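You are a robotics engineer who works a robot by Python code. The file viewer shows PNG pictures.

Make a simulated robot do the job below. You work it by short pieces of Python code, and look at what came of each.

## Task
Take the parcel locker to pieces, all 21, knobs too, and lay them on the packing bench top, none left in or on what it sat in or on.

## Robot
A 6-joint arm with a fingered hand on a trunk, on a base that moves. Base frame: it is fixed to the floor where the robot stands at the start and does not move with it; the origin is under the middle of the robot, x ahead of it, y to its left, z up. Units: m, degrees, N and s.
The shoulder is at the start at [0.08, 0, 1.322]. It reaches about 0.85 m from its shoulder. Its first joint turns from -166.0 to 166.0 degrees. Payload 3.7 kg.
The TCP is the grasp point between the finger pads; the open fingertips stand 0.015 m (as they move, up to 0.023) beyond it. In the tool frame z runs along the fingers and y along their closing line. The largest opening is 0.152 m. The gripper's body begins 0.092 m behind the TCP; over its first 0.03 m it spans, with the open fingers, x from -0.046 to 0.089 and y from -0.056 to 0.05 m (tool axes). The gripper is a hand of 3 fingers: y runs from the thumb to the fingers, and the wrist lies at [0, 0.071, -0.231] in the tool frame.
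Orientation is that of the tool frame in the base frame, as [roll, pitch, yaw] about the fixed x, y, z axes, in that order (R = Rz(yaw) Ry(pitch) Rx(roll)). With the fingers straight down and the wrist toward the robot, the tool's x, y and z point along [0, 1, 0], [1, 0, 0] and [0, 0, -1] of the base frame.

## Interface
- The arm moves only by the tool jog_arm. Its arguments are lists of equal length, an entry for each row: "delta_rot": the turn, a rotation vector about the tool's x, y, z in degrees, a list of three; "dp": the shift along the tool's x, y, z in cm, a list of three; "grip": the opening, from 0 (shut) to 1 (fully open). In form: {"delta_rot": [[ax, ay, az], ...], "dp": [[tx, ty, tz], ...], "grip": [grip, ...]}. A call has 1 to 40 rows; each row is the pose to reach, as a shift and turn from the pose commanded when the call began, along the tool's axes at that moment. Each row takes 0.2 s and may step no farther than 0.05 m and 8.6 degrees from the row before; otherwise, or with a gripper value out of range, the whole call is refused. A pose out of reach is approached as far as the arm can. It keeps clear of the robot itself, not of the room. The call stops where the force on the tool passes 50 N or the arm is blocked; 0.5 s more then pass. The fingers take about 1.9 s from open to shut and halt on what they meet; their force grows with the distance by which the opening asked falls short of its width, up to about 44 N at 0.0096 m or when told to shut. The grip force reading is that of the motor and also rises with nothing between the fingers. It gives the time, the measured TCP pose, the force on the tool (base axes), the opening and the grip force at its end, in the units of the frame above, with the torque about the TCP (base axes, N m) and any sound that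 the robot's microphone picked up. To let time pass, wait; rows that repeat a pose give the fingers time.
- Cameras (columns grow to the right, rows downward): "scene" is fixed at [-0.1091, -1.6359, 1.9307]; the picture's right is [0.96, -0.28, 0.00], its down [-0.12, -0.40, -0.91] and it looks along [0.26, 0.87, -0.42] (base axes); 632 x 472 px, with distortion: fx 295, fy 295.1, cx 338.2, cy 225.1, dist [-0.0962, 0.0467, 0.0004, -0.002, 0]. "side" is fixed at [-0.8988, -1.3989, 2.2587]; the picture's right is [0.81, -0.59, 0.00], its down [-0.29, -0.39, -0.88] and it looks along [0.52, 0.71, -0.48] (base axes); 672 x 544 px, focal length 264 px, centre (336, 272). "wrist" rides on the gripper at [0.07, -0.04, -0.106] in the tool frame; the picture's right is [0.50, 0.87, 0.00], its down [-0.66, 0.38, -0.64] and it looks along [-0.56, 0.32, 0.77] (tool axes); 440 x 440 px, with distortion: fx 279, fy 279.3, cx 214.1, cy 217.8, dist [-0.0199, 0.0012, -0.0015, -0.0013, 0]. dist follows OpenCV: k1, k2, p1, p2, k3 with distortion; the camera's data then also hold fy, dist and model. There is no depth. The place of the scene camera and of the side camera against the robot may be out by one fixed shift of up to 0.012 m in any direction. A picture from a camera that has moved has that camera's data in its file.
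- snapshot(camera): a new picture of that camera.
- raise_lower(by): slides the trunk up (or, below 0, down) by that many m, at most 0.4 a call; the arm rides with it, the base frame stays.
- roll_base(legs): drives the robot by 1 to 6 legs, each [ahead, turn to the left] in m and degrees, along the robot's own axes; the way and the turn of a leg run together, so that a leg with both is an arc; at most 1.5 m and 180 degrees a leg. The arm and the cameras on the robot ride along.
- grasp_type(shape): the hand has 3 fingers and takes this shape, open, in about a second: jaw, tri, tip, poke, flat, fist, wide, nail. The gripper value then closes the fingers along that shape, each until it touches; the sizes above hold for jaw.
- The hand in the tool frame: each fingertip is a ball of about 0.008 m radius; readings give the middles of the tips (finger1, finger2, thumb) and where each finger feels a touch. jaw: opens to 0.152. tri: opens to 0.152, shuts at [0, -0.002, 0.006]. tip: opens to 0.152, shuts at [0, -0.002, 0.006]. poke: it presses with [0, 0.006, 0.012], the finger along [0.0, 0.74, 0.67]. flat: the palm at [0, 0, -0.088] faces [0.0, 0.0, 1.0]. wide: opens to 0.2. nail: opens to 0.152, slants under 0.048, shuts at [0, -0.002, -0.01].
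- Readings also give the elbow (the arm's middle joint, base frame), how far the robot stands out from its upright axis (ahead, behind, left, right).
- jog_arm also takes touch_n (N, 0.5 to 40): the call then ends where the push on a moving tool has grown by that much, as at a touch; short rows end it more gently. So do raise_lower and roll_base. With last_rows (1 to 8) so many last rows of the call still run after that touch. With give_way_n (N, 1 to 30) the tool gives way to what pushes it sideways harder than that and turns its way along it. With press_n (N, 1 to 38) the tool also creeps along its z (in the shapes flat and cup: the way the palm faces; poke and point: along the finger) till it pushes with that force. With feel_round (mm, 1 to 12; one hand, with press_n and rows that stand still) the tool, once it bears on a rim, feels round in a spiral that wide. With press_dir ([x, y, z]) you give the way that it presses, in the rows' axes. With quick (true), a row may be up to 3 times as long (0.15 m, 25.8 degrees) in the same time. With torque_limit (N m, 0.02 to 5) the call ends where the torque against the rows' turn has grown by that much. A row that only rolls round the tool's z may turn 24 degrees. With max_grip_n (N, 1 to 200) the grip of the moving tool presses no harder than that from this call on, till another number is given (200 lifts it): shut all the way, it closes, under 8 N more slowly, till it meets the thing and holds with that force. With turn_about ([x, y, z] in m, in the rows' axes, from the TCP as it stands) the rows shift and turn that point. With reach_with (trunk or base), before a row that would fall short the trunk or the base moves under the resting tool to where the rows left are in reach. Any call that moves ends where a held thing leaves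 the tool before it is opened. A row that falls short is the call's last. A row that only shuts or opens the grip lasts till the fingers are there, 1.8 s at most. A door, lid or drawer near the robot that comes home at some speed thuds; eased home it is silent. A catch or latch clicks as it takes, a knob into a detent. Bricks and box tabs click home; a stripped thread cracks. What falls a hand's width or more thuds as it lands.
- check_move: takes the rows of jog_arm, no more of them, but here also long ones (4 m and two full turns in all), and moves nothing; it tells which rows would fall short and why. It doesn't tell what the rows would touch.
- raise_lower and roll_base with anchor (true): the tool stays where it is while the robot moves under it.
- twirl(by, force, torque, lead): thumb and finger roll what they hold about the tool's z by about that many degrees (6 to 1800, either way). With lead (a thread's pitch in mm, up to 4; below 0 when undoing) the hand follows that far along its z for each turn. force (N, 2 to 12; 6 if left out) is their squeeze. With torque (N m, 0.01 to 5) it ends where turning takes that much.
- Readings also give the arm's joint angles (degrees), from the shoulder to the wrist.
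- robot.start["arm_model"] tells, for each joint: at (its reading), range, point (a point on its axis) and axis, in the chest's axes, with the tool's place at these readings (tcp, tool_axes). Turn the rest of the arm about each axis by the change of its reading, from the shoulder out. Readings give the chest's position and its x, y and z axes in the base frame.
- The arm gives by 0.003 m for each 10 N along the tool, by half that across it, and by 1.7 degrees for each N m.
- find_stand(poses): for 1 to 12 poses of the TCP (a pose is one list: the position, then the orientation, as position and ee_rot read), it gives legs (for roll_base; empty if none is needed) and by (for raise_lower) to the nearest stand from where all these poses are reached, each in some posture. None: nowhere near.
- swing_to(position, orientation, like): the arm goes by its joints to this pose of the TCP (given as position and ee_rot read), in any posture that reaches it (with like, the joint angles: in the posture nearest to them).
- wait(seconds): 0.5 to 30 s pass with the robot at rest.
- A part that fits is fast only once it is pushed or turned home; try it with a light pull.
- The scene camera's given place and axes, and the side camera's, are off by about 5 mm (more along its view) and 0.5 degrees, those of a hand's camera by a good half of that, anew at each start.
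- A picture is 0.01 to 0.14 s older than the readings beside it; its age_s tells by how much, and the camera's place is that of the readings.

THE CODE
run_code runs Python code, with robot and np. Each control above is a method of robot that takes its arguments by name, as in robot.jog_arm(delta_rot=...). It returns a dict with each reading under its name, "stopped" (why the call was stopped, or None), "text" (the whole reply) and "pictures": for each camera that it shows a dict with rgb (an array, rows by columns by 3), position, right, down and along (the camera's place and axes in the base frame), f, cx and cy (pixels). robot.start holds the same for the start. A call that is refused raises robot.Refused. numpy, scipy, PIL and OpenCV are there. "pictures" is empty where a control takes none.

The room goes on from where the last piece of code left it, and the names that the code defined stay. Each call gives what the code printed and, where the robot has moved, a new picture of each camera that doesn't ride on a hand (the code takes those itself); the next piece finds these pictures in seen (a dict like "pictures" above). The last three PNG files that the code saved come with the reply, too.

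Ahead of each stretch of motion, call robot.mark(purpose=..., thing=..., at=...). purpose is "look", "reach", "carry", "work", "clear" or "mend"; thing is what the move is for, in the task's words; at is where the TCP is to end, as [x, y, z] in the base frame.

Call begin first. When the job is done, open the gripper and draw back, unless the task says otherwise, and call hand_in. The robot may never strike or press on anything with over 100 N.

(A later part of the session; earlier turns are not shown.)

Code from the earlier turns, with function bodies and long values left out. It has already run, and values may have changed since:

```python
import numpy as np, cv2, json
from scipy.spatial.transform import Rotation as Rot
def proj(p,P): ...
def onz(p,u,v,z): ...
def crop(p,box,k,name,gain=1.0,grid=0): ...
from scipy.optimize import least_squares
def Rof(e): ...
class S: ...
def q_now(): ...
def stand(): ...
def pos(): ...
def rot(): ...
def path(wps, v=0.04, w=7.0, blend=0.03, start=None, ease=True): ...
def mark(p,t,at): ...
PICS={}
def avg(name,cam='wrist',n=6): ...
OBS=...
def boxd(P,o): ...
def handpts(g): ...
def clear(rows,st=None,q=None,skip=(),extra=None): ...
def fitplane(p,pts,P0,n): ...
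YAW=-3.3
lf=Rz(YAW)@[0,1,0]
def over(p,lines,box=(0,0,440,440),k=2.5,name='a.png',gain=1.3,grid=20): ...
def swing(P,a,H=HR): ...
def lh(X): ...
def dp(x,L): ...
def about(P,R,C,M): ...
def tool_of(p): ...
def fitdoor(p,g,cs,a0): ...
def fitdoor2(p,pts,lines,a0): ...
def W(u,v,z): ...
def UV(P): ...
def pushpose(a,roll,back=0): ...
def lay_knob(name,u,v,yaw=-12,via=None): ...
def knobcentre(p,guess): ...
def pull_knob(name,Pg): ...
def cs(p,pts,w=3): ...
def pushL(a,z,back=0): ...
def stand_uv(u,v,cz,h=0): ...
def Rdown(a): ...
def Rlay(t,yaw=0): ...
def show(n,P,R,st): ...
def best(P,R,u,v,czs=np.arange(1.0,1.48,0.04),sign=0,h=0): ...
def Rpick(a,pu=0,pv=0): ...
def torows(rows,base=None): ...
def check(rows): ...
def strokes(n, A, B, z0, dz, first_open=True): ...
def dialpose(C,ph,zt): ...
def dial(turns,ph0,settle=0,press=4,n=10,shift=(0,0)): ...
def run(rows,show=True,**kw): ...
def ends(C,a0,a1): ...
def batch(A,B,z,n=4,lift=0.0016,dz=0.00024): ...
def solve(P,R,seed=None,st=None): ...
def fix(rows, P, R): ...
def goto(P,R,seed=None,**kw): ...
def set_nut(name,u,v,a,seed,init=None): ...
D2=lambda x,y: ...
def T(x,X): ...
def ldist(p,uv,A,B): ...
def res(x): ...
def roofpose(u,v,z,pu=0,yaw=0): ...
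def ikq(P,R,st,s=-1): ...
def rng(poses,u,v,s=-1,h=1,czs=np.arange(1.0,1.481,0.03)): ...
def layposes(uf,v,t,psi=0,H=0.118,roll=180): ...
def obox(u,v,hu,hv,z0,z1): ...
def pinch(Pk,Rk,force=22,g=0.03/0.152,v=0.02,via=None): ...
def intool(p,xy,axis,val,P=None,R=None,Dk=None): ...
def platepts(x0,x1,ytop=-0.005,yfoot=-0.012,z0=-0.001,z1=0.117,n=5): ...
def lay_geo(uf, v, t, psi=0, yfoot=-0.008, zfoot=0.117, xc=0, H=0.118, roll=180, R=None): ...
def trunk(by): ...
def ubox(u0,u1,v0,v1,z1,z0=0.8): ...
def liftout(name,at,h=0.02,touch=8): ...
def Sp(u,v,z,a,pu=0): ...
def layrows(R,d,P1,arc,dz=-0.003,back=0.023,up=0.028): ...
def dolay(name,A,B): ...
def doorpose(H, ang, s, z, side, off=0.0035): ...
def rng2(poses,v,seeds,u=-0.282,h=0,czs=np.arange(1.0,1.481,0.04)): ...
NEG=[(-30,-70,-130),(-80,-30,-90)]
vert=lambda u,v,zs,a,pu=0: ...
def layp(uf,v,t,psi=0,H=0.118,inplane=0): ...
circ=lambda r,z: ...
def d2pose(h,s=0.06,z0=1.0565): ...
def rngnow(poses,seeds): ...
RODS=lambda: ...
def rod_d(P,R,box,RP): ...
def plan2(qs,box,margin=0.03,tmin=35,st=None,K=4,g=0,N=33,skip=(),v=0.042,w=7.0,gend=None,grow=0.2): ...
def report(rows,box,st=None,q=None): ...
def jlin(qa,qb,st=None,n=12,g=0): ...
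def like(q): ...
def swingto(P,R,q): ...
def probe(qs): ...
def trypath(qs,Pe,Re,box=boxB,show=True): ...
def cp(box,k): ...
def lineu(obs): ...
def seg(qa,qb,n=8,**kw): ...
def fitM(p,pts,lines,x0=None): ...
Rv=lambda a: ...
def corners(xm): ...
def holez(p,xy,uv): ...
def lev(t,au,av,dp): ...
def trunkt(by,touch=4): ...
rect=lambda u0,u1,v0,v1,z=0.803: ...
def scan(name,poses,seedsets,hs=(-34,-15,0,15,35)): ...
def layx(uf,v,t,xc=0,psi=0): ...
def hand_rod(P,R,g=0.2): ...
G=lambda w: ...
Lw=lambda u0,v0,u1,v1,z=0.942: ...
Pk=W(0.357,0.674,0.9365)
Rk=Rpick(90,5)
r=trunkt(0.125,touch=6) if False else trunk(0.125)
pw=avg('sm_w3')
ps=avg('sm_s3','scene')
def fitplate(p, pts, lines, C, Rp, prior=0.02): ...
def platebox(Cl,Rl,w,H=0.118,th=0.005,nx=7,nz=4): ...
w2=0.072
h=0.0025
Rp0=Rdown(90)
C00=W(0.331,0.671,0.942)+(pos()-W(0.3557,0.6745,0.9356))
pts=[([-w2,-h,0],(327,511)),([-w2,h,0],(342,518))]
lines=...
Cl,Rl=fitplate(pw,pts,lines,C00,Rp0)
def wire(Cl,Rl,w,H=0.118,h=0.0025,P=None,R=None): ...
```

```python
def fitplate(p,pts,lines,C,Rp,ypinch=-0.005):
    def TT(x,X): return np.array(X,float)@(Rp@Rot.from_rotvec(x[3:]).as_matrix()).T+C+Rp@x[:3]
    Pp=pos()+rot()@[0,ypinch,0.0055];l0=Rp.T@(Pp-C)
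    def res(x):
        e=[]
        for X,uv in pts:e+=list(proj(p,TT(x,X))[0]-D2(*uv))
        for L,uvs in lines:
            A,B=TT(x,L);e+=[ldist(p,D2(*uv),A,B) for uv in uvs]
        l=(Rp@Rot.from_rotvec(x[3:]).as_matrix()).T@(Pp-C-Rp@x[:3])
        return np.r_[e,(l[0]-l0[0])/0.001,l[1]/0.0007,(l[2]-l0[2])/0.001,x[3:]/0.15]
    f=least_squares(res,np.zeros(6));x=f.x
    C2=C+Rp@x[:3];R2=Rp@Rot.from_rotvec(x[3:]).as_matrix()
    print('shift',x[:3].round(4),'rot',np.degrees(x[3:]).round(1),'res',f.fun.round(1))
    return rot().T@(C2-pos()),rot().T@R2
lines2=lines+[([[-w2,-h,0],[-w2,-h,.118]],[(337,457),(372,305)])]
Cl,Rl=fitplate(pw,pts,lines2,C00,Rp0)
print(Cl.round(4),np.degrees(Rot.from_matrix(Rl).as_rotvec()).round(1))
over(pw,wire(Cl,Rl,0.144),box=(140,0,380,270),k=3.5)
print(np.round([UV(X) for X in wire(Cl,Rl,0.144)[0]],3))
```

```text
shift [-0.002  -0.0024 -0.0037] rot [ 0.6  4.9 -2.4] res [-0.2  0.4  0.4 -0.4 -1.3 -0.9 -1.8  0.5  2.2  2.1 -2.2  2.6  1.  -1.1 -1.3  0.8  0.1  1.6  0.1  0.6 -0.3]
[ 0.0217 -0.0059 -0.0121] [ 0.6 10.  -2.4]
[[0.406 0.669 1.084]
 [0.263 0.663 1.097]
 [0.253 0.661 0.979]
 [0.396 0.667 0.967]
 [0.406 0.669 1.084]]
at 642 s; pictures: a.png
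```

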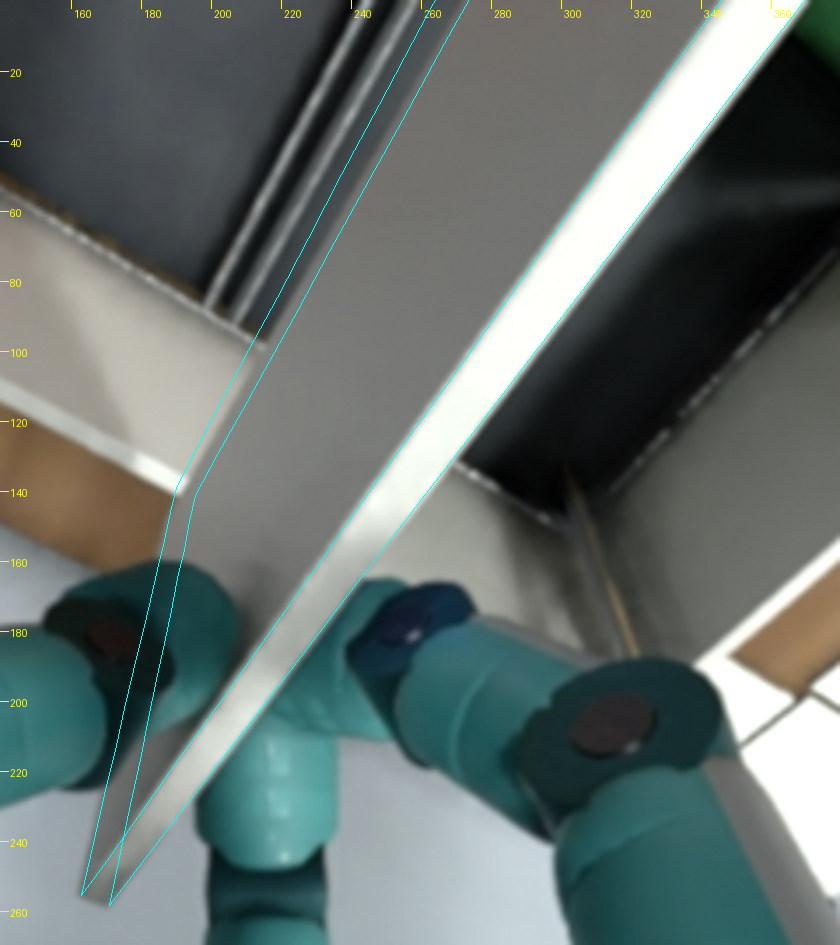

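```python
for h_ in(0.0025,0.003,0.0035):
  for H_ in (0.118,):
    pts=[([-w2,-h_,0],(327,511)),([-w2,h_,0],(342,518))]
    lines2=[([[-w2,-h_,0],[w2,-h_,0]],[(688,0),(572,165),(470,305)]),([[-w2,h_,0],[w2,h_,0]],[(742,0),(620,165),(500,320)]),([[-w2,-h_,H_],[w2,-h_,H_]],[(526,0),(430,198),(385,275)]),([[-w2,-h_,0],[-w2,-h_,H_]],[(337,457),(372,305)])]
    print(h_,H_);Cl,Rl=fitplate(pw,pts,lines2,C00,Rp0)
Cl0=rot().T@(C00-pos());Rl0=rot().T@Rp0
import copy
ps2=copy.deepcopy(ps);ps2['cx']=ps['cx']-2.6;ps2['cy']=ps['cy']-4.2
over(ps2,[wire(Cl0,Rl0,0.144)[0],[W(.259,.503,.942),W(.403,.503,.942),W(.403,.503,.83),W(.259,.503,.83),W(.259,.503,.942)]],box=(380,220,430,290),k=14,gain=1.6,grid=10)
```

```text
0.0025 0.118
shift [-0.0016 -0.0022 -0.0032] rot [ 0.5  4.3 -2.1] res [-0.4  0.4  0.2 -0.4 -1.4 -1.  -1.8  0.6  2.2  2.2 -1.6  2.2  0.7 -1.  -1.2  0.6 -0.1  1.4  0.1  0.5 -0.2]
0.003 0.118
shift [-0.0012 -0.0018 -0.0023] rot [ 0.3  3.4 -1.9] res [-0.9  0.2  1.3  0.  -0.1  0.3 -0.7 -0.5  1.   0.9 -1.9  2.1  0.7 -0.4 -0.8  0.4 -0.5  0.8  0.   0.4 -0.2]
0.0035 0.118
shift [-0.0008 -0.0014 -0.0012] rot [ 0.1  2.3 -1.5] res [-1.4 -0.   2.4  0.4  1.2  1.4  0.3 -1.5 -0.1 -0.2 -2.2  2.   0.8  0.1 -0.2  0.3 -1.1  0.2  0.   0.3 -0.2]
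at 642 s; pictures: a.png
```

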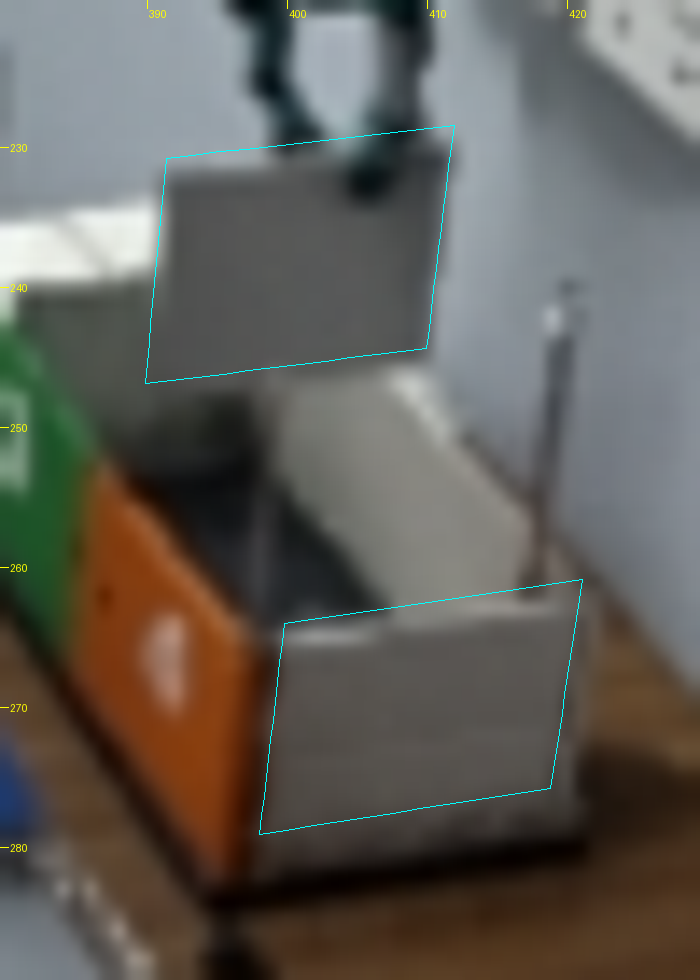

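```python
OBS.pop('Sm',None);OBS.pop('knL',None)
OBS['nutL']=ubox(.198,.23,.928,.96,0.815);OBS['knL']=ubox(.195,.24,.872,.90,0.823)
def lay2(uf,v,t,Cl,Rl,psi=0,yfoot=0,H=0.118,dzf=0.0015):
    c=Rl.T@Cl
    R0,d,P1,arc=lay_geo(uf,v,t,psi,yfoot,c[2]+H+dzf,c[0],H)
    return R0@Rl.T,d,P1,arc
def rep2(rows,Cl,Rl,w,H=0.118,st=None,q=None,every=1):
    ex=platebox(Cl,Rl,w,H,nx=25,nz=8);Q=clear(rows,extra=ex,st=st,q=q)
    for (P,R,g),q in list(zip(rows,Q[1:]))[::every]:
        X=P+ex@R.T;best=min((boxd(X,o).min(),k) for k,o in OBS.items())
        print(np.round(UV(P),3),'t%.0f'%np.degrees(np.arcsin(-R[2,2])),'a%.0f'%((np.degrees(np.arctan2(R[1,0],R[0,0]))-YAW-90)%360),q.round().astype(int),'plate %.3f %s'%best)
    return Q
Cl,Rl=Cl0,Rl0
R,d,P1,arc=lay2(0.405,0.931,55,Cl,Rl)
print(UV(P1),UV(arc(1)),rngnow([(P1,R),(arc(1),R)],NEG))
DZ=0.15
Ppre=P1-d*0.04+[0,0,0.02+DZ]+lf*0.012
print(UV(Ppre))
Rv=lambda a,pu=0:Rpick(a,pu)@Rl.T
rows=path([(W(0.335,0.715,1.085),Rv(150,8),0),(W(0.306,0.80,1.088),Rv(180,12),0),(W(0.298,0.955,1.085),Rv(180,18),0),(Ppre,R,0)],v=0.035,w=7,blend=0.04)
Q=rep2(rows,Cl,Rl,0.144);print(check(rows))
```

```text
[0.3401 0.9557 0.8931] [0.2976 0.9557 0.8235] 1.00-1.32 m29 top q[-14, 39, 35, -85, -42, -78]
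[0.3001 0.9677 1.0631]
rows 20 maxerr 0.0001 maxstep [ 4.  4.  8. 10.  6.  8.] margin [148.  65.  44. 106.  10.  19.] end [ -15.   37.   68.  -58.  -53. -118.]
  clearance {'boxes': (0.081, 13), 'rodRL': (0.031, 20), 'rodRR': (0.119, 7), 'rodFL': (0.041, 1), 'B': (0.029, 28), 'Sl': (0.037, 412), 'd3': (0.031, 412), 'd4': (0.03, 412)}
[0.355 0.677 1.082] t84 a94 [  16   59   46  -42 -105  -86] plate 0.029 B
[0.353 0.682 1.083] t84 a101 [  16   55   53  -43 -103  -93] plate 0.030 B
[0.35  0.686 1.083] t83 a108 [  15   52   60  -43 -101 -100] plate 0.030 d4
[0.348 0.691 1.083] t82 a115 [  14   49   65  -42  -99 -106] plate 0.032 d4
[0.345 0.696 1.084] t81 a122 [  14   47   70  -40  -96 -112] plate 0.034 d4
[0.343 0.701 1.084] t81 a129 [  14   44   75  -38  -93 -118] plate 0.036 B
[0.34  0.707 1.084] t80 a136 [  14   42   79  -36  -91 -123] plate 0.038 B
[0.337 0.714 1.085] t79 a143 [  14   41   82  -33  -88 -129] plate 0.042 B
[0.333 0.723 1.085] t79 a150 [  13   39   85  -30  -86 -134] plate 0.046 B
[0.328 0.736 1.086] t78 a157 [  12   38   88  -27  -83 -140] plate 0.042 rodRL
[0.322 0.753 1.086] t78 a164 [  11   37   89  -24  -81 -145] plate 0.031 rodRL
[0.315 0.773 1.087] t78 a171 [   9   36   91  -21  -80 -149] plate 0.034 rodRL
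[0.308 0.802 1.088] t77 a178 [   6   36   91  -20  -78 -153] plate 0.037 Sl
[0.304 0.837 1.087] t76 a181 [   3   37   88  -21  -75 -152] plate 0.037 Sl
[0.302 0.871 1.087] t74 a181 [  -1   38   84  -25  -73 -148] plate 0.037 Sl
[0.301 0.906 1.086] t73 a181 [  -5   41   78  -29  -70 -143] plate 0.037 Sl
[0.299 0.941 1.084] t71 a182 [  -9   43   72  -35  -67 -137] plate 0.037 Sl
[0.299 0.96  1.076] t64 a182 [ -12   41   70  -43  -61 -130] plate 0.040 Sl
[0.3   0.966 1.067] t58 a183 [ -14   38   69  -53  -55 -122] plate 0.042 Sl
[0.3   0.968 1.063] t55 a183 [ -15   37   68  -58  -53 -118] plate 0.043 Sl
True
at 642 s; pictures: scene, side
```

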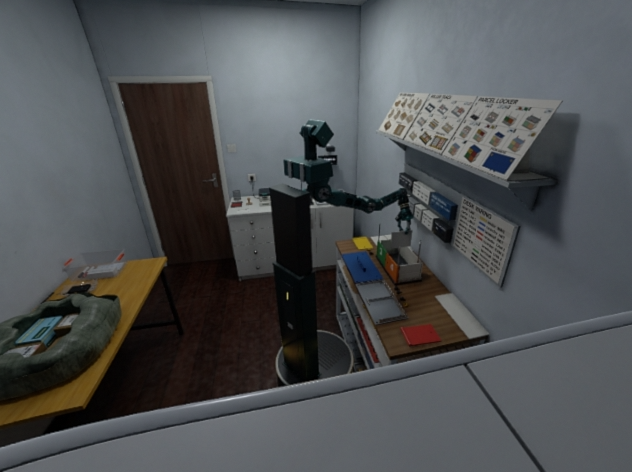

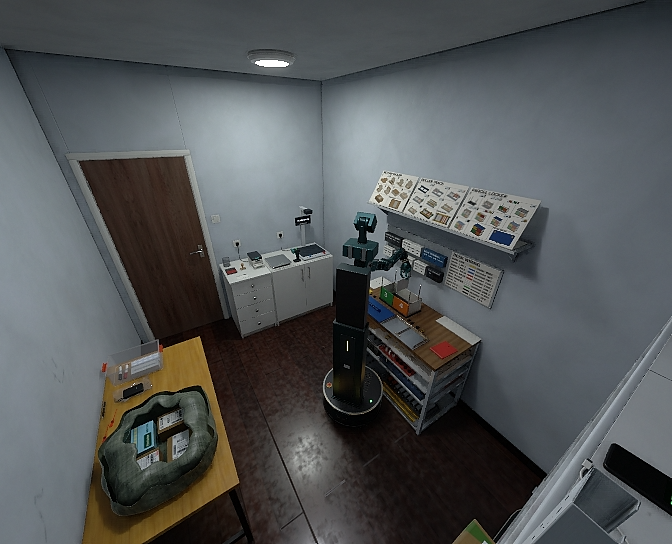

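```python
st2=stand()[:3]+(stand()[3]-DZ,)
desc=[(Ppre-[0,0,z],R,0) for z in np.linspace(0,DZ,8)]
clear(desc,st=st2,q=Q[-1],extra=platebox(Cl,Rl,0.144,nx=15)) if False else None
H=handpts(0)
def handclear(rows,ex=None):
    res={}
    for P,R_,g in rows:
        H=handpts(g)
        if ex is not None:H=np.vstack([H,np.c_[ex,np.zeros(len(ex))]])
        X=P+H[:,:3]@R_.T
        for k,o in OBS.items():
            dd=boxd(X,o)-H[:,3];i=int(dd.argmin())
            if dd[i]<res.get(k,(9,))[0]:res[k]=(round(float(dd[i]),3),i)
    print('  hand',{k:v for k,v in res.items() if v[0]<0.05})
handclear(desc,platebox(Cl,Rl,0.144,nx=15))
c_=S.cmd;S.cmd=(Ppre-[0,0,DZ],R);A,B=layrows(R,d,P1,arc,dz=0);S.cmd=c_
handclear(A+B)
mark('carry','lower middle wall',arc(1))
r=run(rows)
if not r['stopped']:
    r=trunk(-DZ)
print(UV(pos()),r['fingertips'])
pw=avg('sm_w4')
over(pw,wire(Cl,Rl,0.144)+[rect(.299,.419,1.006,1.15,0.805),rect(.425,.544,.863,1.007,0.805),rect(.297,.415,.859,1.003,0.80)],k=2)
```

```text
hand {'bench': (0.022, 20), 'rodRL': (0.049, 128), 'rodFL': (0.03, 10), 'base': (0.022, 132), 'B': (0.047, 128), 'Sl': (0.03, 132)}
  hand {'bench': (0.002, 0), 'roof': (0.048, 1), 'rodFL': (0.01, 10), 'Sl': (0.013, 10), 'd3': (0.008, 10), 'door1': (-0.001, 3), 'nutL': (0.016, 1), 'knL': (0.015, 1)}
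t 646.8 P [0.7604, 0.1568, 1.0636] rpy [-144.8, 4.2, -90.6] F [-0.3, 0.3, -0.4] M [-0.02, 0.03, 0.02] w 0.0073 ff 25.8 q [ -15.    37.    68.1  -58.   -53.3 -117.8] cz 1.4281
   > touch: [[0.0034, -0.0002, 0.0044], -, [-0.0004, -0.0096, 0.0062]]
   > joints allow a turn about the tool's z of: [90.0, -30.0]
t 649.1 P [0.7606, 0.1559, 0.9143] rpy [-144.8, 4.2, -90.7] F [0.0, -1.0, -0.1] M [0.02, 0.0, 0.0] w 0.0074 ff 26.1 q [ -14.9   36.9   68.3  -57.9  -53.2 -117.9] cz 1.2795
   > touch: [[0.0023, 0.0001, 0.0047], -, [-0.0008, -0.0085, 0.0062]]
[0.2994 0.9667 0.9143] [[0.0047, 0.0031, 0.0057], [-0.0048, 0.0037, 0.0038], [0.0001, -0.0131, 0.0054]]
at 649 s; pictures: scene, side, a.png
```

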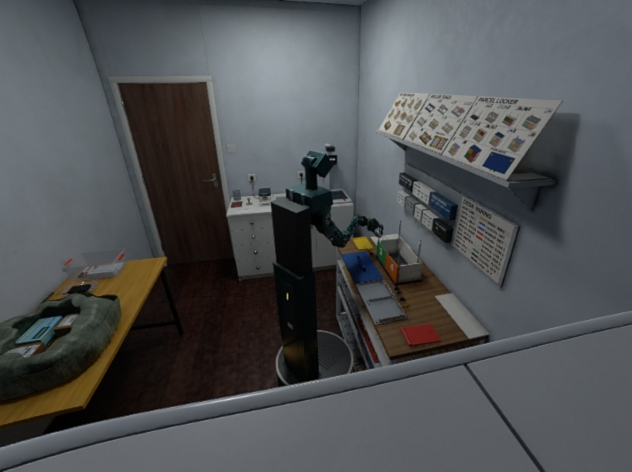

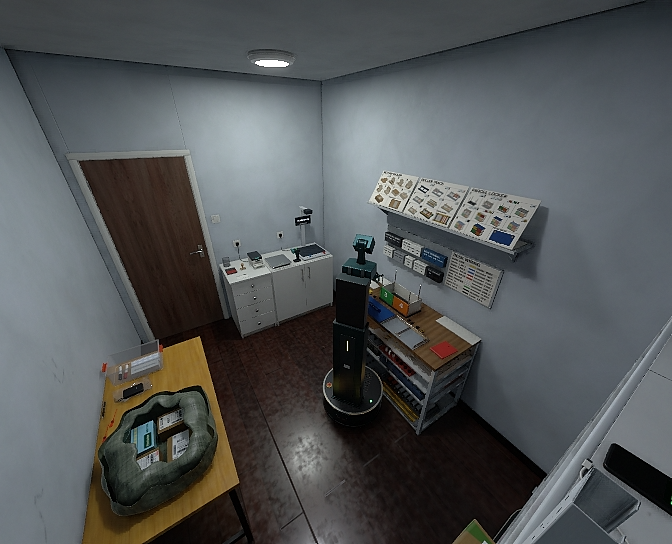

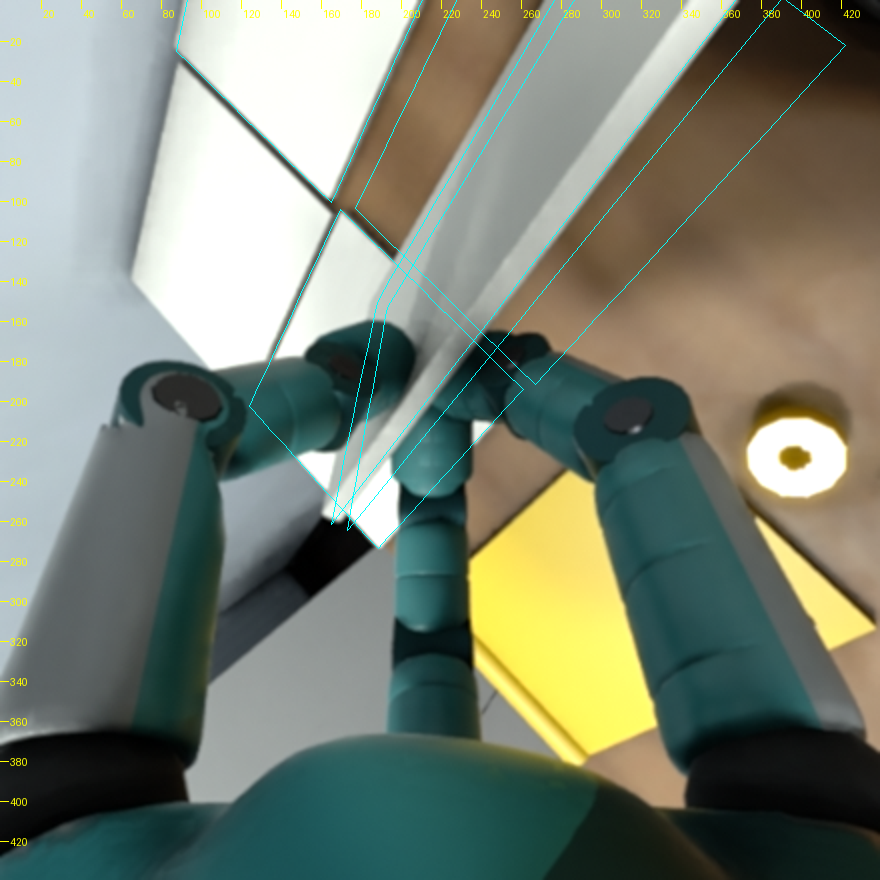

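```python
OBS['door1']=ubox(.143,.26,.972,1.15,0.808)
pts=[([-w2,-.003,0],(322,514))]
lines2=[([[-w2,-.003,0],[w2,-.003,0]],[(682,0),(566,165),(470,300)]),([[-w2,.003,0],[w2,.003,0]],[(737,0),(615,165),(500,318)]),([[-w2,-.003,.118],[w2,-.003,.118]],[(528,0),(440,178),(392,265)])]
Cf,Rf=fitplate(pw,pts,lines2,pos()+rot()@Cl,rot()@Rl)
print(np.round([UV(X) for X in wire(Cf,Rf,0.144)[0]],3));print(np.round([UV(X) for X in wire(Cl,Rl,0.144)[0]],3))
R,d,P1,arc=lay2(0.405,0.930,55,Cl,Rl,yfoot=-0.005)
A,B=layrows(R,d,P1,arc,dz=(S.cmd[0]-pos())[2]+0.0015,back=0.023)
handclear(A+B)
r=dolay('lower middle wall',A,B)
pw=avg('sm_w5')
over(pw,[rect(.299,.419,1.006,1.15,0.805),rect(.425,.544,.863,1.007,0.805),rect(.297,.415,.858,1.002,0.805)],k=2,gain=1.0)
```

```text
shift [-0.0013 -0.0046 -0.0012] rot [-0.3  3.6 -2.4] res [ 1.4  0.4  0.2 -0.4 -1.5 -0.1  0.6  0.8 -1.4  0.9  0.1  0.5  2.9 -0.3 -0.   0.4 -0.3]
[[0.304 1.015 0.921]
 [0.303 0.872 0.932]
 [0.371 0.864 0.835]
 [0.372 1.008 0.825]
 [0.304 1.015 0.921]]
[[0.301 1.014 0.923]
 [0.3   0.87  0.923]
 [0.368 0.87  0.826]
 [0.369 1.014 0.827]
 [0.301 1.014 0.923]]
  hand {'bench': (0.004, 0), 'roof': (0.049, 1), 'rodFL': (0.009, 10), 'Sl': (0.012, 10), 'd3': (0.007, 10), 'door1': (0.003, 3), 'nutL': (0.017, 1), 'knL': (0.015, 1)}
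rows 15 maxerr 0.0002 maxstep [1. 2. 5. 3. 3. 5.] margin [146.  84.  51.  93.  63.  55.] end [ -18.   29.   69.  -64.  -52. -109.]
  clearance {'bench': (0.004, 0), 'roof': (0.049, 1), 'rsign': (0.116, 11), 'rodRL': (0.069, 10), 'rodFL': (0.009, 10), 'base': (0.061, 1), 'B': (0.097, 10), 'Sl': (0.012, 10), 'd3': (0.007, 10), 'door1': (0.003, 3), 'nutL': (0.017, 1), 'knL': (0.015, 1)}
t 652.2 P [0.7569, 0.1424, 0.8261] rpy [-144.7, 4.3, -90.4] F [0.0, 0.0, -0.8] M [-0.01, 0.0, 0.04] w 0.0268 ff 0.0 q [-14.2  34.8  52.7 -71.7 -44.9 -97. ] cz 1.2795
   > joints allow a turn about the tool's z of: [50.0, -30.0]
t 653.7 P [0.719, 0.1466, 0.8528] rpy [-144.8, 4.3, -90.4] F [-0.2, 1.0, 0.1] M [-0.04, 0.0, -0.05] w 0.0271 ff 0.0 q [ -17.7   28.8   69.4  -64.1  -52.2 -108.6] cz 1.2795
   > joints allow a turn about the tool's z of: [310.0, -40.0]
at 654 s; pictures: scene, side, a.png
```

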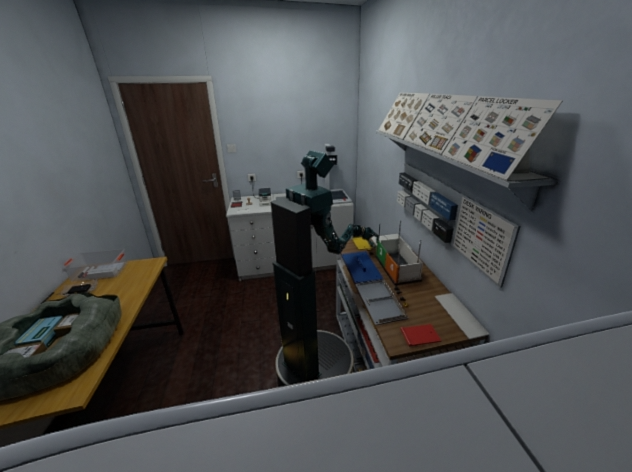

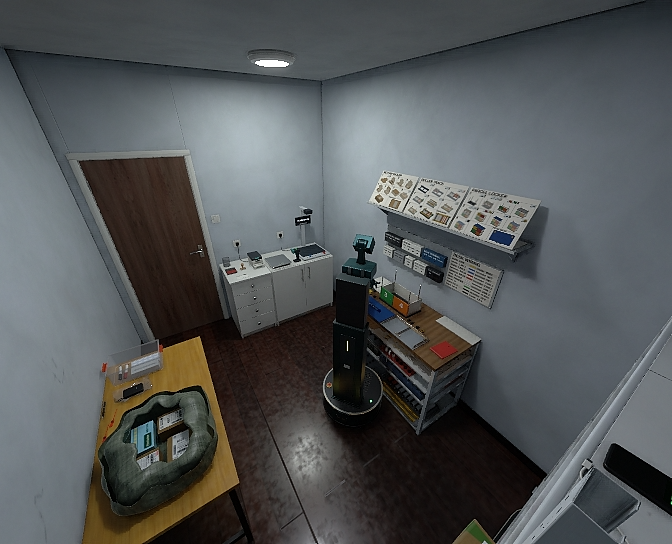

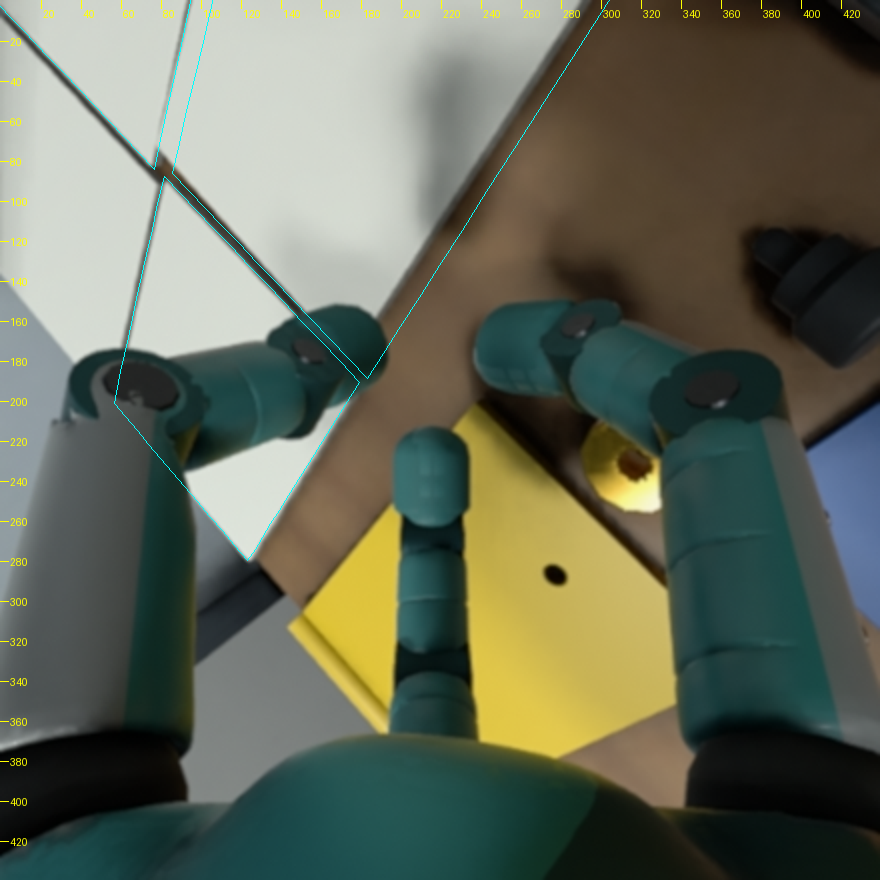

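```python
print('S corners',[np.round(UV(onz(pw,*D2(*xy),0.805)),3) for xy in [(158,148),(565,0),(380,315)]])
print('yellow',[np.round(UV(onz(pw,*D2(*xy),0.807)),3) for xy in [(478,403),(560,755),(675,705),(668,590)]])
H3=W(0.2445,0.838,0)
Pk,Rk=doorpose(H3,0,0.072,0.934,+1)
print(UV(Pk),hand_rod(Pk,Rk))
for zs in([0.934,0.975],[0.934,1.0],[0.934,1.05]):
    print(zs,rngnow([(np.r_[Pk[:2],z],Rk) for z in zs],NEG))
Cd=np.array([0.0875-0.008-0.072,-0.005,-0.006]);Rd=np.eye(3)
R,d,P1,arc=lay2(0.118,1.045,50,Cd,Rd,H=0.116);print(UV(P1),UV(arc(1)),rngnow([(P1-d*0.04+[0,0,0.02],R),(P1,R),(arc(1),R),(arc(1)-d*0.04+[0,0,0.03],R)],NEG))
Ph=Pk+[0,0,0.042]
qb=solve(Ph,Rk,[10,40,90,-20,-80,-155])
qm=solve(W(0.15,0.90,0.95),Rpick(180,22),q_now())
rows,QQ=plan2([q_now(),qm,qb],None,margin=0.03,g=0.2,gend=G(0.03),tmin=50,K=3,grow=0.15)
rows=fix(rows,Ph,Rk)
Q=clear(rows)
for (P,R_,g),q in zip(rows,Q[1:]):print(np.round(UV(P),3),'t%.0f'%np.degrees(np.arcsin(-R_[2,2])),q.round())
print(check(rows))
```

```text
S corners [array([0.426, 0.998, 0.805]), array([0.306, 0.879, 0.805]), array([0.306, 0.978, 0.805])]
yellow [array([0.26 , 0.974, 0.807]), array([0.143, 1.063, 0.807]), array([0.144, 1.002, 0.807]), array([0.178, 0.972, 0.807])]
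[0.241 0.766 0.934] [(np.float64(0.104), 9), (np.float64(0.178), 10), (np.float64(0.019), 9), (np.float64(0.172), 10)]
[0.934, 0.975] 1.20-1.48 m20 top q[8, 24, 79, -18, -67, -152]
[0.934, 1.0] 1.24-1.48 m18 top q[8, 24, 84, -17, -72, -154]
[0.934, 1.05] 1.28-1.48 m15 top q[8, 27, 91, -17, -81, -157]
[0.0463 1.0525 0.8859] [0.0124 1.0525 0.8235] 1.00-1.32 m21 top q[-58, 35, 47, -80, -90, -81]
rows 10 maxerr 0.0001 maxstep [ 7.  4.  9.  9. 10.  8.] margin [141.  87.  31. 101.  10.   9.] end [   8.   37.  102.  -17. -102. -163.]
  clearance {'bench': (0.052, 0), 'roof': (0.067, 0), 'rsign': (0.089, 0), 'rodRL': (0.102, 9), 'rodFL': (0.02, 10), 'base': (0.084, 0), 'Sl': (0.051, 10), 'd3': (0.022, 3), 'd4': (0.073, 0), 'door1': (0.044, 3), 'nutL': (0.038, 0), 'knL': (0.042, 0)}
[0.247 0.952 0.872] t55 [ -20.   29.   73.  -63.  -58. -115.]
[0.218 0.939 0.896] t57 [ -23.   29.   80.  -62.  -69. -123.]
[0.191 0.913 0.909] t61 [ -23.   27.   89.  -59.  -79. -130.]
[0.175 0.881 0.919] t67 [ -21.   26.   98.  -54.  -87. -135.]
[0.17  0.85  0.933] t73 [ -16.   25.  106.  -48.  -94. -140.]
[0.176 0.816 0.954] t78 [ -10.   27.  113.  -40. -100. -146.]
[0.191 0.787 0.975] t81 [  -2.   29.  116.  -33. -104. -152.]
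[0.217 0.764 0.989] t84 [   5.   34.  113.  -24. -105. -158.]
[0.235 0.764 0.981] t88 [   7.   37.  105.  -19. -103. -162.]
[0.241 0.766 0.976] t90 [   8.   37.  102.  -17. -102. -163.]
True
at 654 s; pictures: scene, side
```

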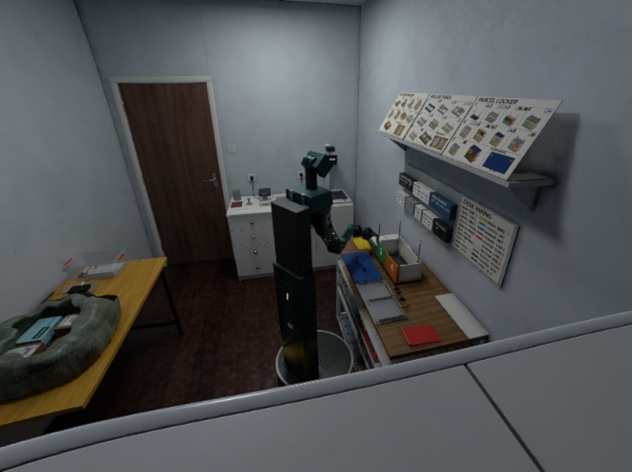

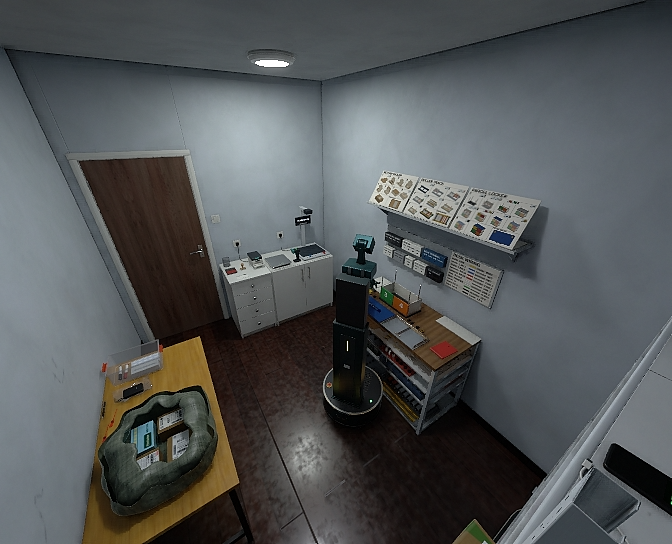

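```python
p3=PICS['sm_w3']
print([np.round(UV(onz(p3,*D2(*xy),0.940)),4) for xy in [(783,0),(800,0),(880,115),(880,92)]])
rows,QQ=plan2([q_now(),qm,qb],None,margin=0.03,g=0.2,gend=G(0.03),tmin=50,K=3,grow=0.15,v=0.033)
rows=fix(rows,Ph,Rk)
Q=clear(rows)
mark('reach','door 3',Pk)
if check(rows):
    r=run(rows)
pw=avg('d3_w0')
over(pw,[Lw(.2445,.838,.2445,.672,0.94),Lw(.244,.503,.244,.670,0.94),[W(.2445,.838,.94),W(.2445,.838,1.074)],Lw(.259,.8387,.403,.8387)],k=2)
```

```text
[array([0.2452, 0.7421, 0.94  ]), array([0.2422, 0.747 , 0.94  ]), array([0.249 , 0.8039, 0.94  ]), array([0.2444, 0.7965, 0.94  ])]
rows 12 maxerr 0.0000 maxstep [6. 4. 7. 7. 8. 7.] margin [141.  87.  31. 101.  10.   9.] end [   8.   37.  102.  -17. -102. -163.]
  clearance {'bench': (0.048, 0), 'roof': (0.067, 0), 'rsign': (0.088, 0), 'rodRL': (0.102, 9), 'rodFL': (0.018, 10), 'base': (0.083, 0), 'Sl': (0.045, 10), 'd3': (0.022, 3), 'd4': (0.073, 0), 'door1': (0.041, 3), 'nutL': (0.036, 0), 'knL': (0.04, 0)}
t 657.1 P [0.6896, -0.0402, 0.9762] rpy [179.8, 0.0, -93.4] F [-0.1, 0.8, -0.5] M [0.01, -0.01, 0.01] w 0.0307 ff 0.1 q [   7.5   37.5  102.   -16.7 -102.1 -162.9] cz 1.2795
   > joints allow a turn about the tool's z of: [40.0, -10.0]
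at 657 s; pictures: scene, side, a.png
```

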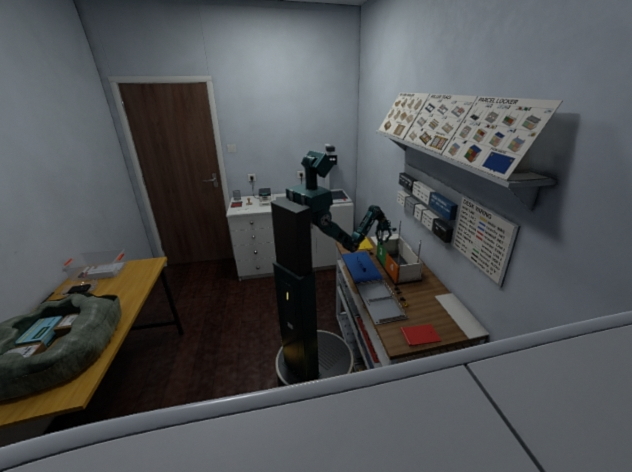

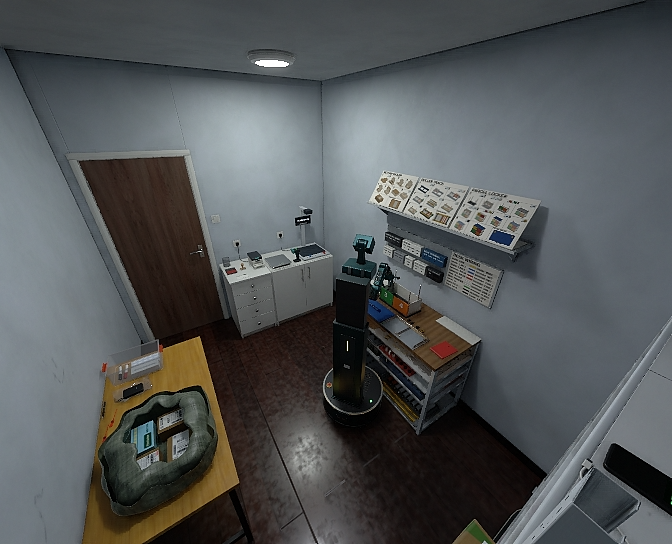

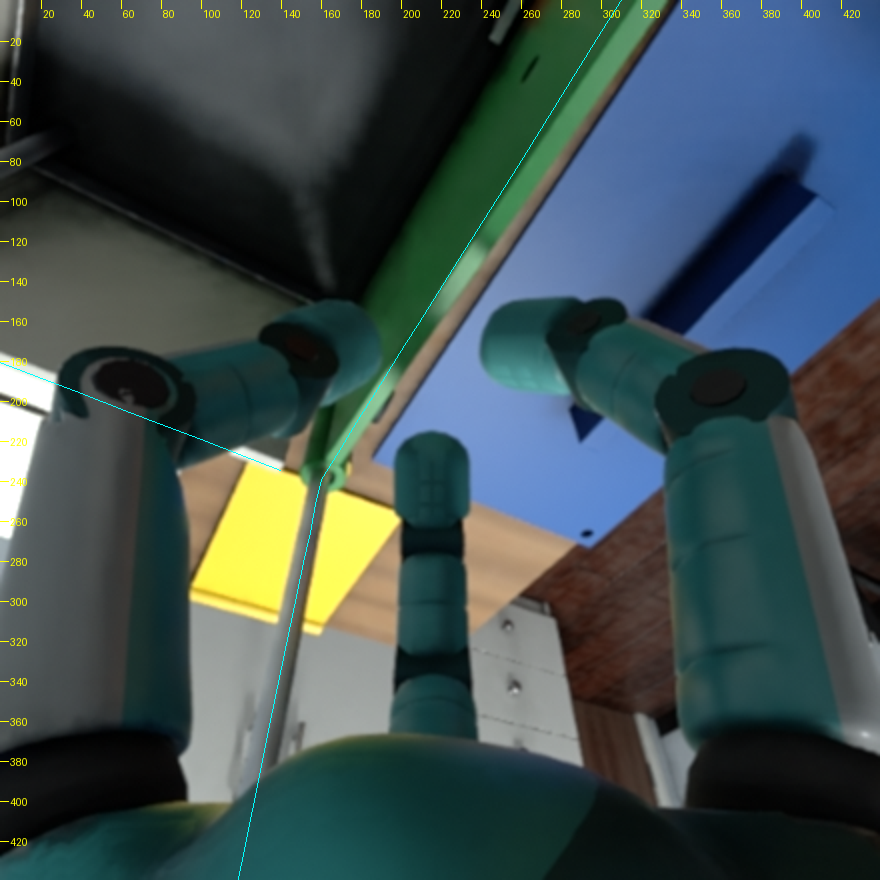

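```python
E=[UV(onz(pw,*D2(*xy),0.940)) for xy in [(608,0),(660,0),(472,236),(494,255)]];print(np.round(E,4))
Hh=UV(onz(pw,*D2(323,477),0.940));print('hinge',Hh)
H3=W(0.245,0.838,0)
ang=np.degrees(np.arctan2(0.245-(E[0][0]+E[1][0])/2,0.838-(E[0][1]+E[1][1])/2));print(ang)
Pk,Rk=doorpose(H3,ang,0.072,0.934,+1,off=0.004)
r=pinch(Pk,Rk,force=26)
Pk3=pos().copy();Rk3=rot().copy();print(UV(Pk3))
if r and not r['stopped'] and r['finger_force']>15:
    P0,R0=S.cmd;mark('carry','door 3',W(0.012,1.05,0.823))
    r=run([(P0+[0,0,z],R0,0) for z in(0.004,0.01,0.018,0.028,0.04,0.052,0.062)],touch_n=8);print(r['fingertips'])
pw=avg('d3_w1');crop(pw,(0,0,440,440),2,'a.png',1.3,grid=20)
```

```text
[[0.2469 0.6824 0.94  ]
 [0.2377 0.677  0.94  ]
 [0.2449 0.7371 0.94  ]
 [0.2371 0.7385 0.94  ]]
hinge [0.2444 0.8365 0.94  ]
0.9633290340357444
rows 7 maxerr 0.0001 maxstep [0. 2. 1. 0. 2. 1.] margin [157.  87.  45. 147.  14.   9.] end [   7.   33.  100.  -17.  -96. -160.]
t 660.2 P [0.6891, -0.0403, 0.9338] rpy [-179.9, 0.0, -94.5] F [0.7, 0.9, 0.4] M [0.04, 0.01, -0.03] w 0.0073 ff 26.2 q [   7.    32.9   99.7  -17.5  -95.6 -160. ] cz 1.2794
   > mean force: [-0.02, -0.12, 0.6]
   > touch: [[0.0035, 0.0003, 0.005], -, [-0.0003, -0.0082, 0.0063]]
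   > joints allow a turn about the tool's z of: [50.0, -10.0]
   tips [[0.0053, 0.0028, 0.0045], [-0.0062, 0.0029, 0.004], [0.0, -0.0133, 0.0062]]
[0.2394 0.7667 0.9338]
t 663.2 P [0.689, -0.041, 0.996] rpy [-179.9, 0.0, -94.5] F [0.4, -0.6, -0.4] M [0.0, 0.03, 0.03] w 0.0069 ff 25.6 q [   7.    39.6  103.1  -18.1 -105.3 -163.2] cz 1.2795
   > touch: [[0.0033, -0.0003, 0.0049], -, [-0.0003, -0.0083, 0.0064]]
   > joints allow a turn about the tool's z of: [40.0, -10.0]
[[0.0053, 0.0028, 0.0045], [-0.0062, 0.0029, 0.004], [0.0, -0.0133, 0.0062]]
at 663 s; pictures: scene, side, a.png
```

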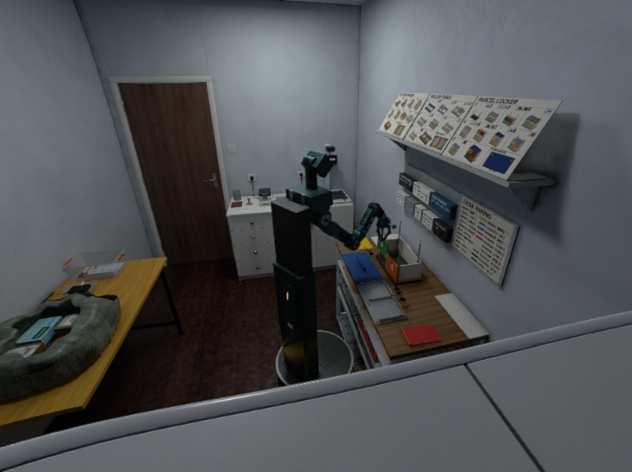

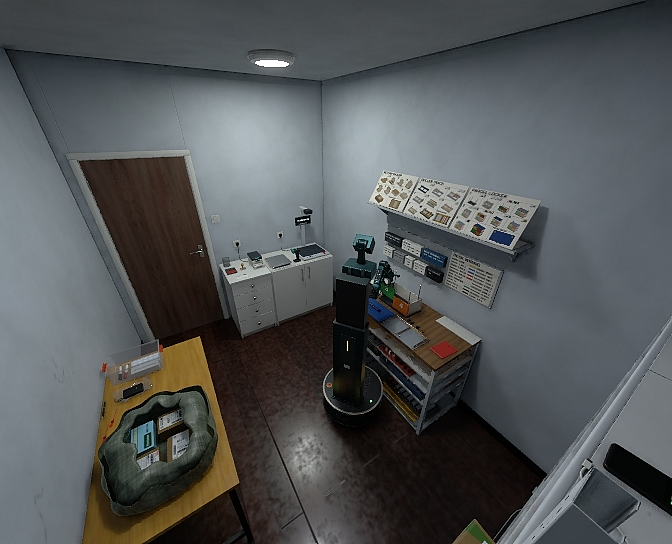

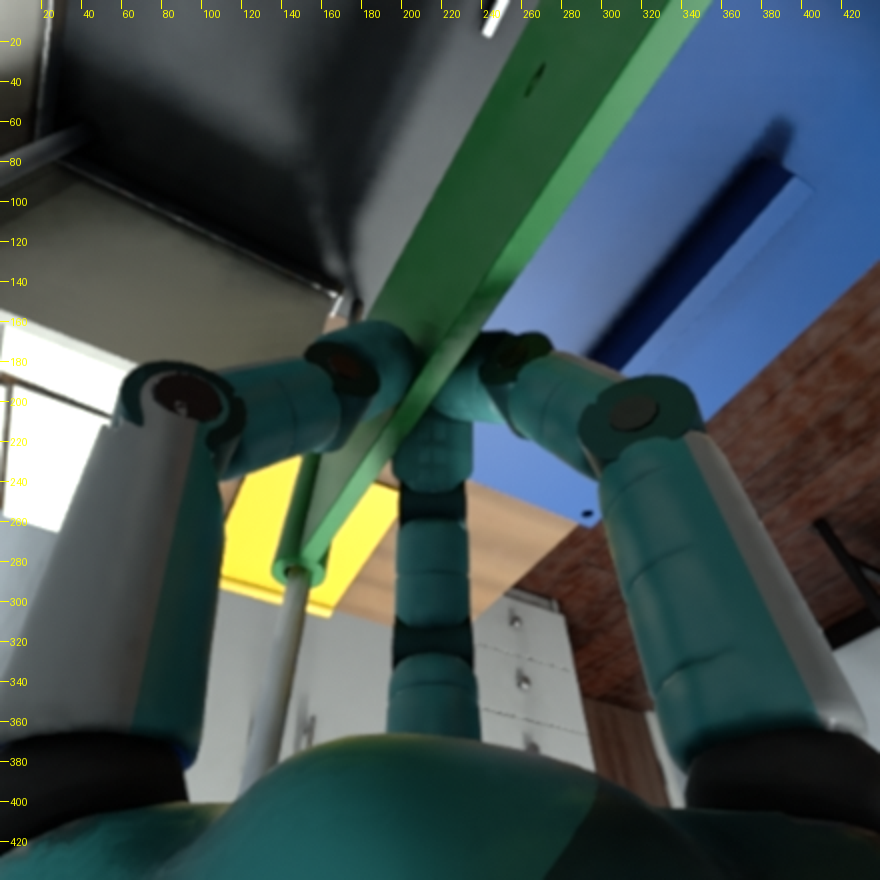

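```python
r=trunkt(0.198,touch=7);print(r['fingertips'],UV(pos()))
pw=avg('d3_w2')
over(pw,[[W(.2445,.838,.83),W(.2445,.838,1.074)],W(.2445,.838,1.074)],k=2)
ps=avg('d3_s2','scene'); crop(ps,(350,190,430,270),11,'b.png',1.4)
```

```text
t 676.4 P [0.6889, -0.0398, 1.1925] rpy [-179.9, 0.0, -94.5] F [0.4, 0.3, 0.8] M [0.0, -0.01, 0.03] w 0.0078 ff 26.6 q [   7.    39.9  103.1  -18.2 -105.5 -163.2] cz 1.4748
   > touch: [-, -, [0.0002, -0.0077, 0.0047]]
[[0.0053, 0.0028, 0.0045], [-0.005, 0.0026, 0.0044], [0.0001, -0.0126, 0.0048]] [0.2391 0.7672 1.1925]
at 676 s; pictures: scene, side, a.png, b.png
```

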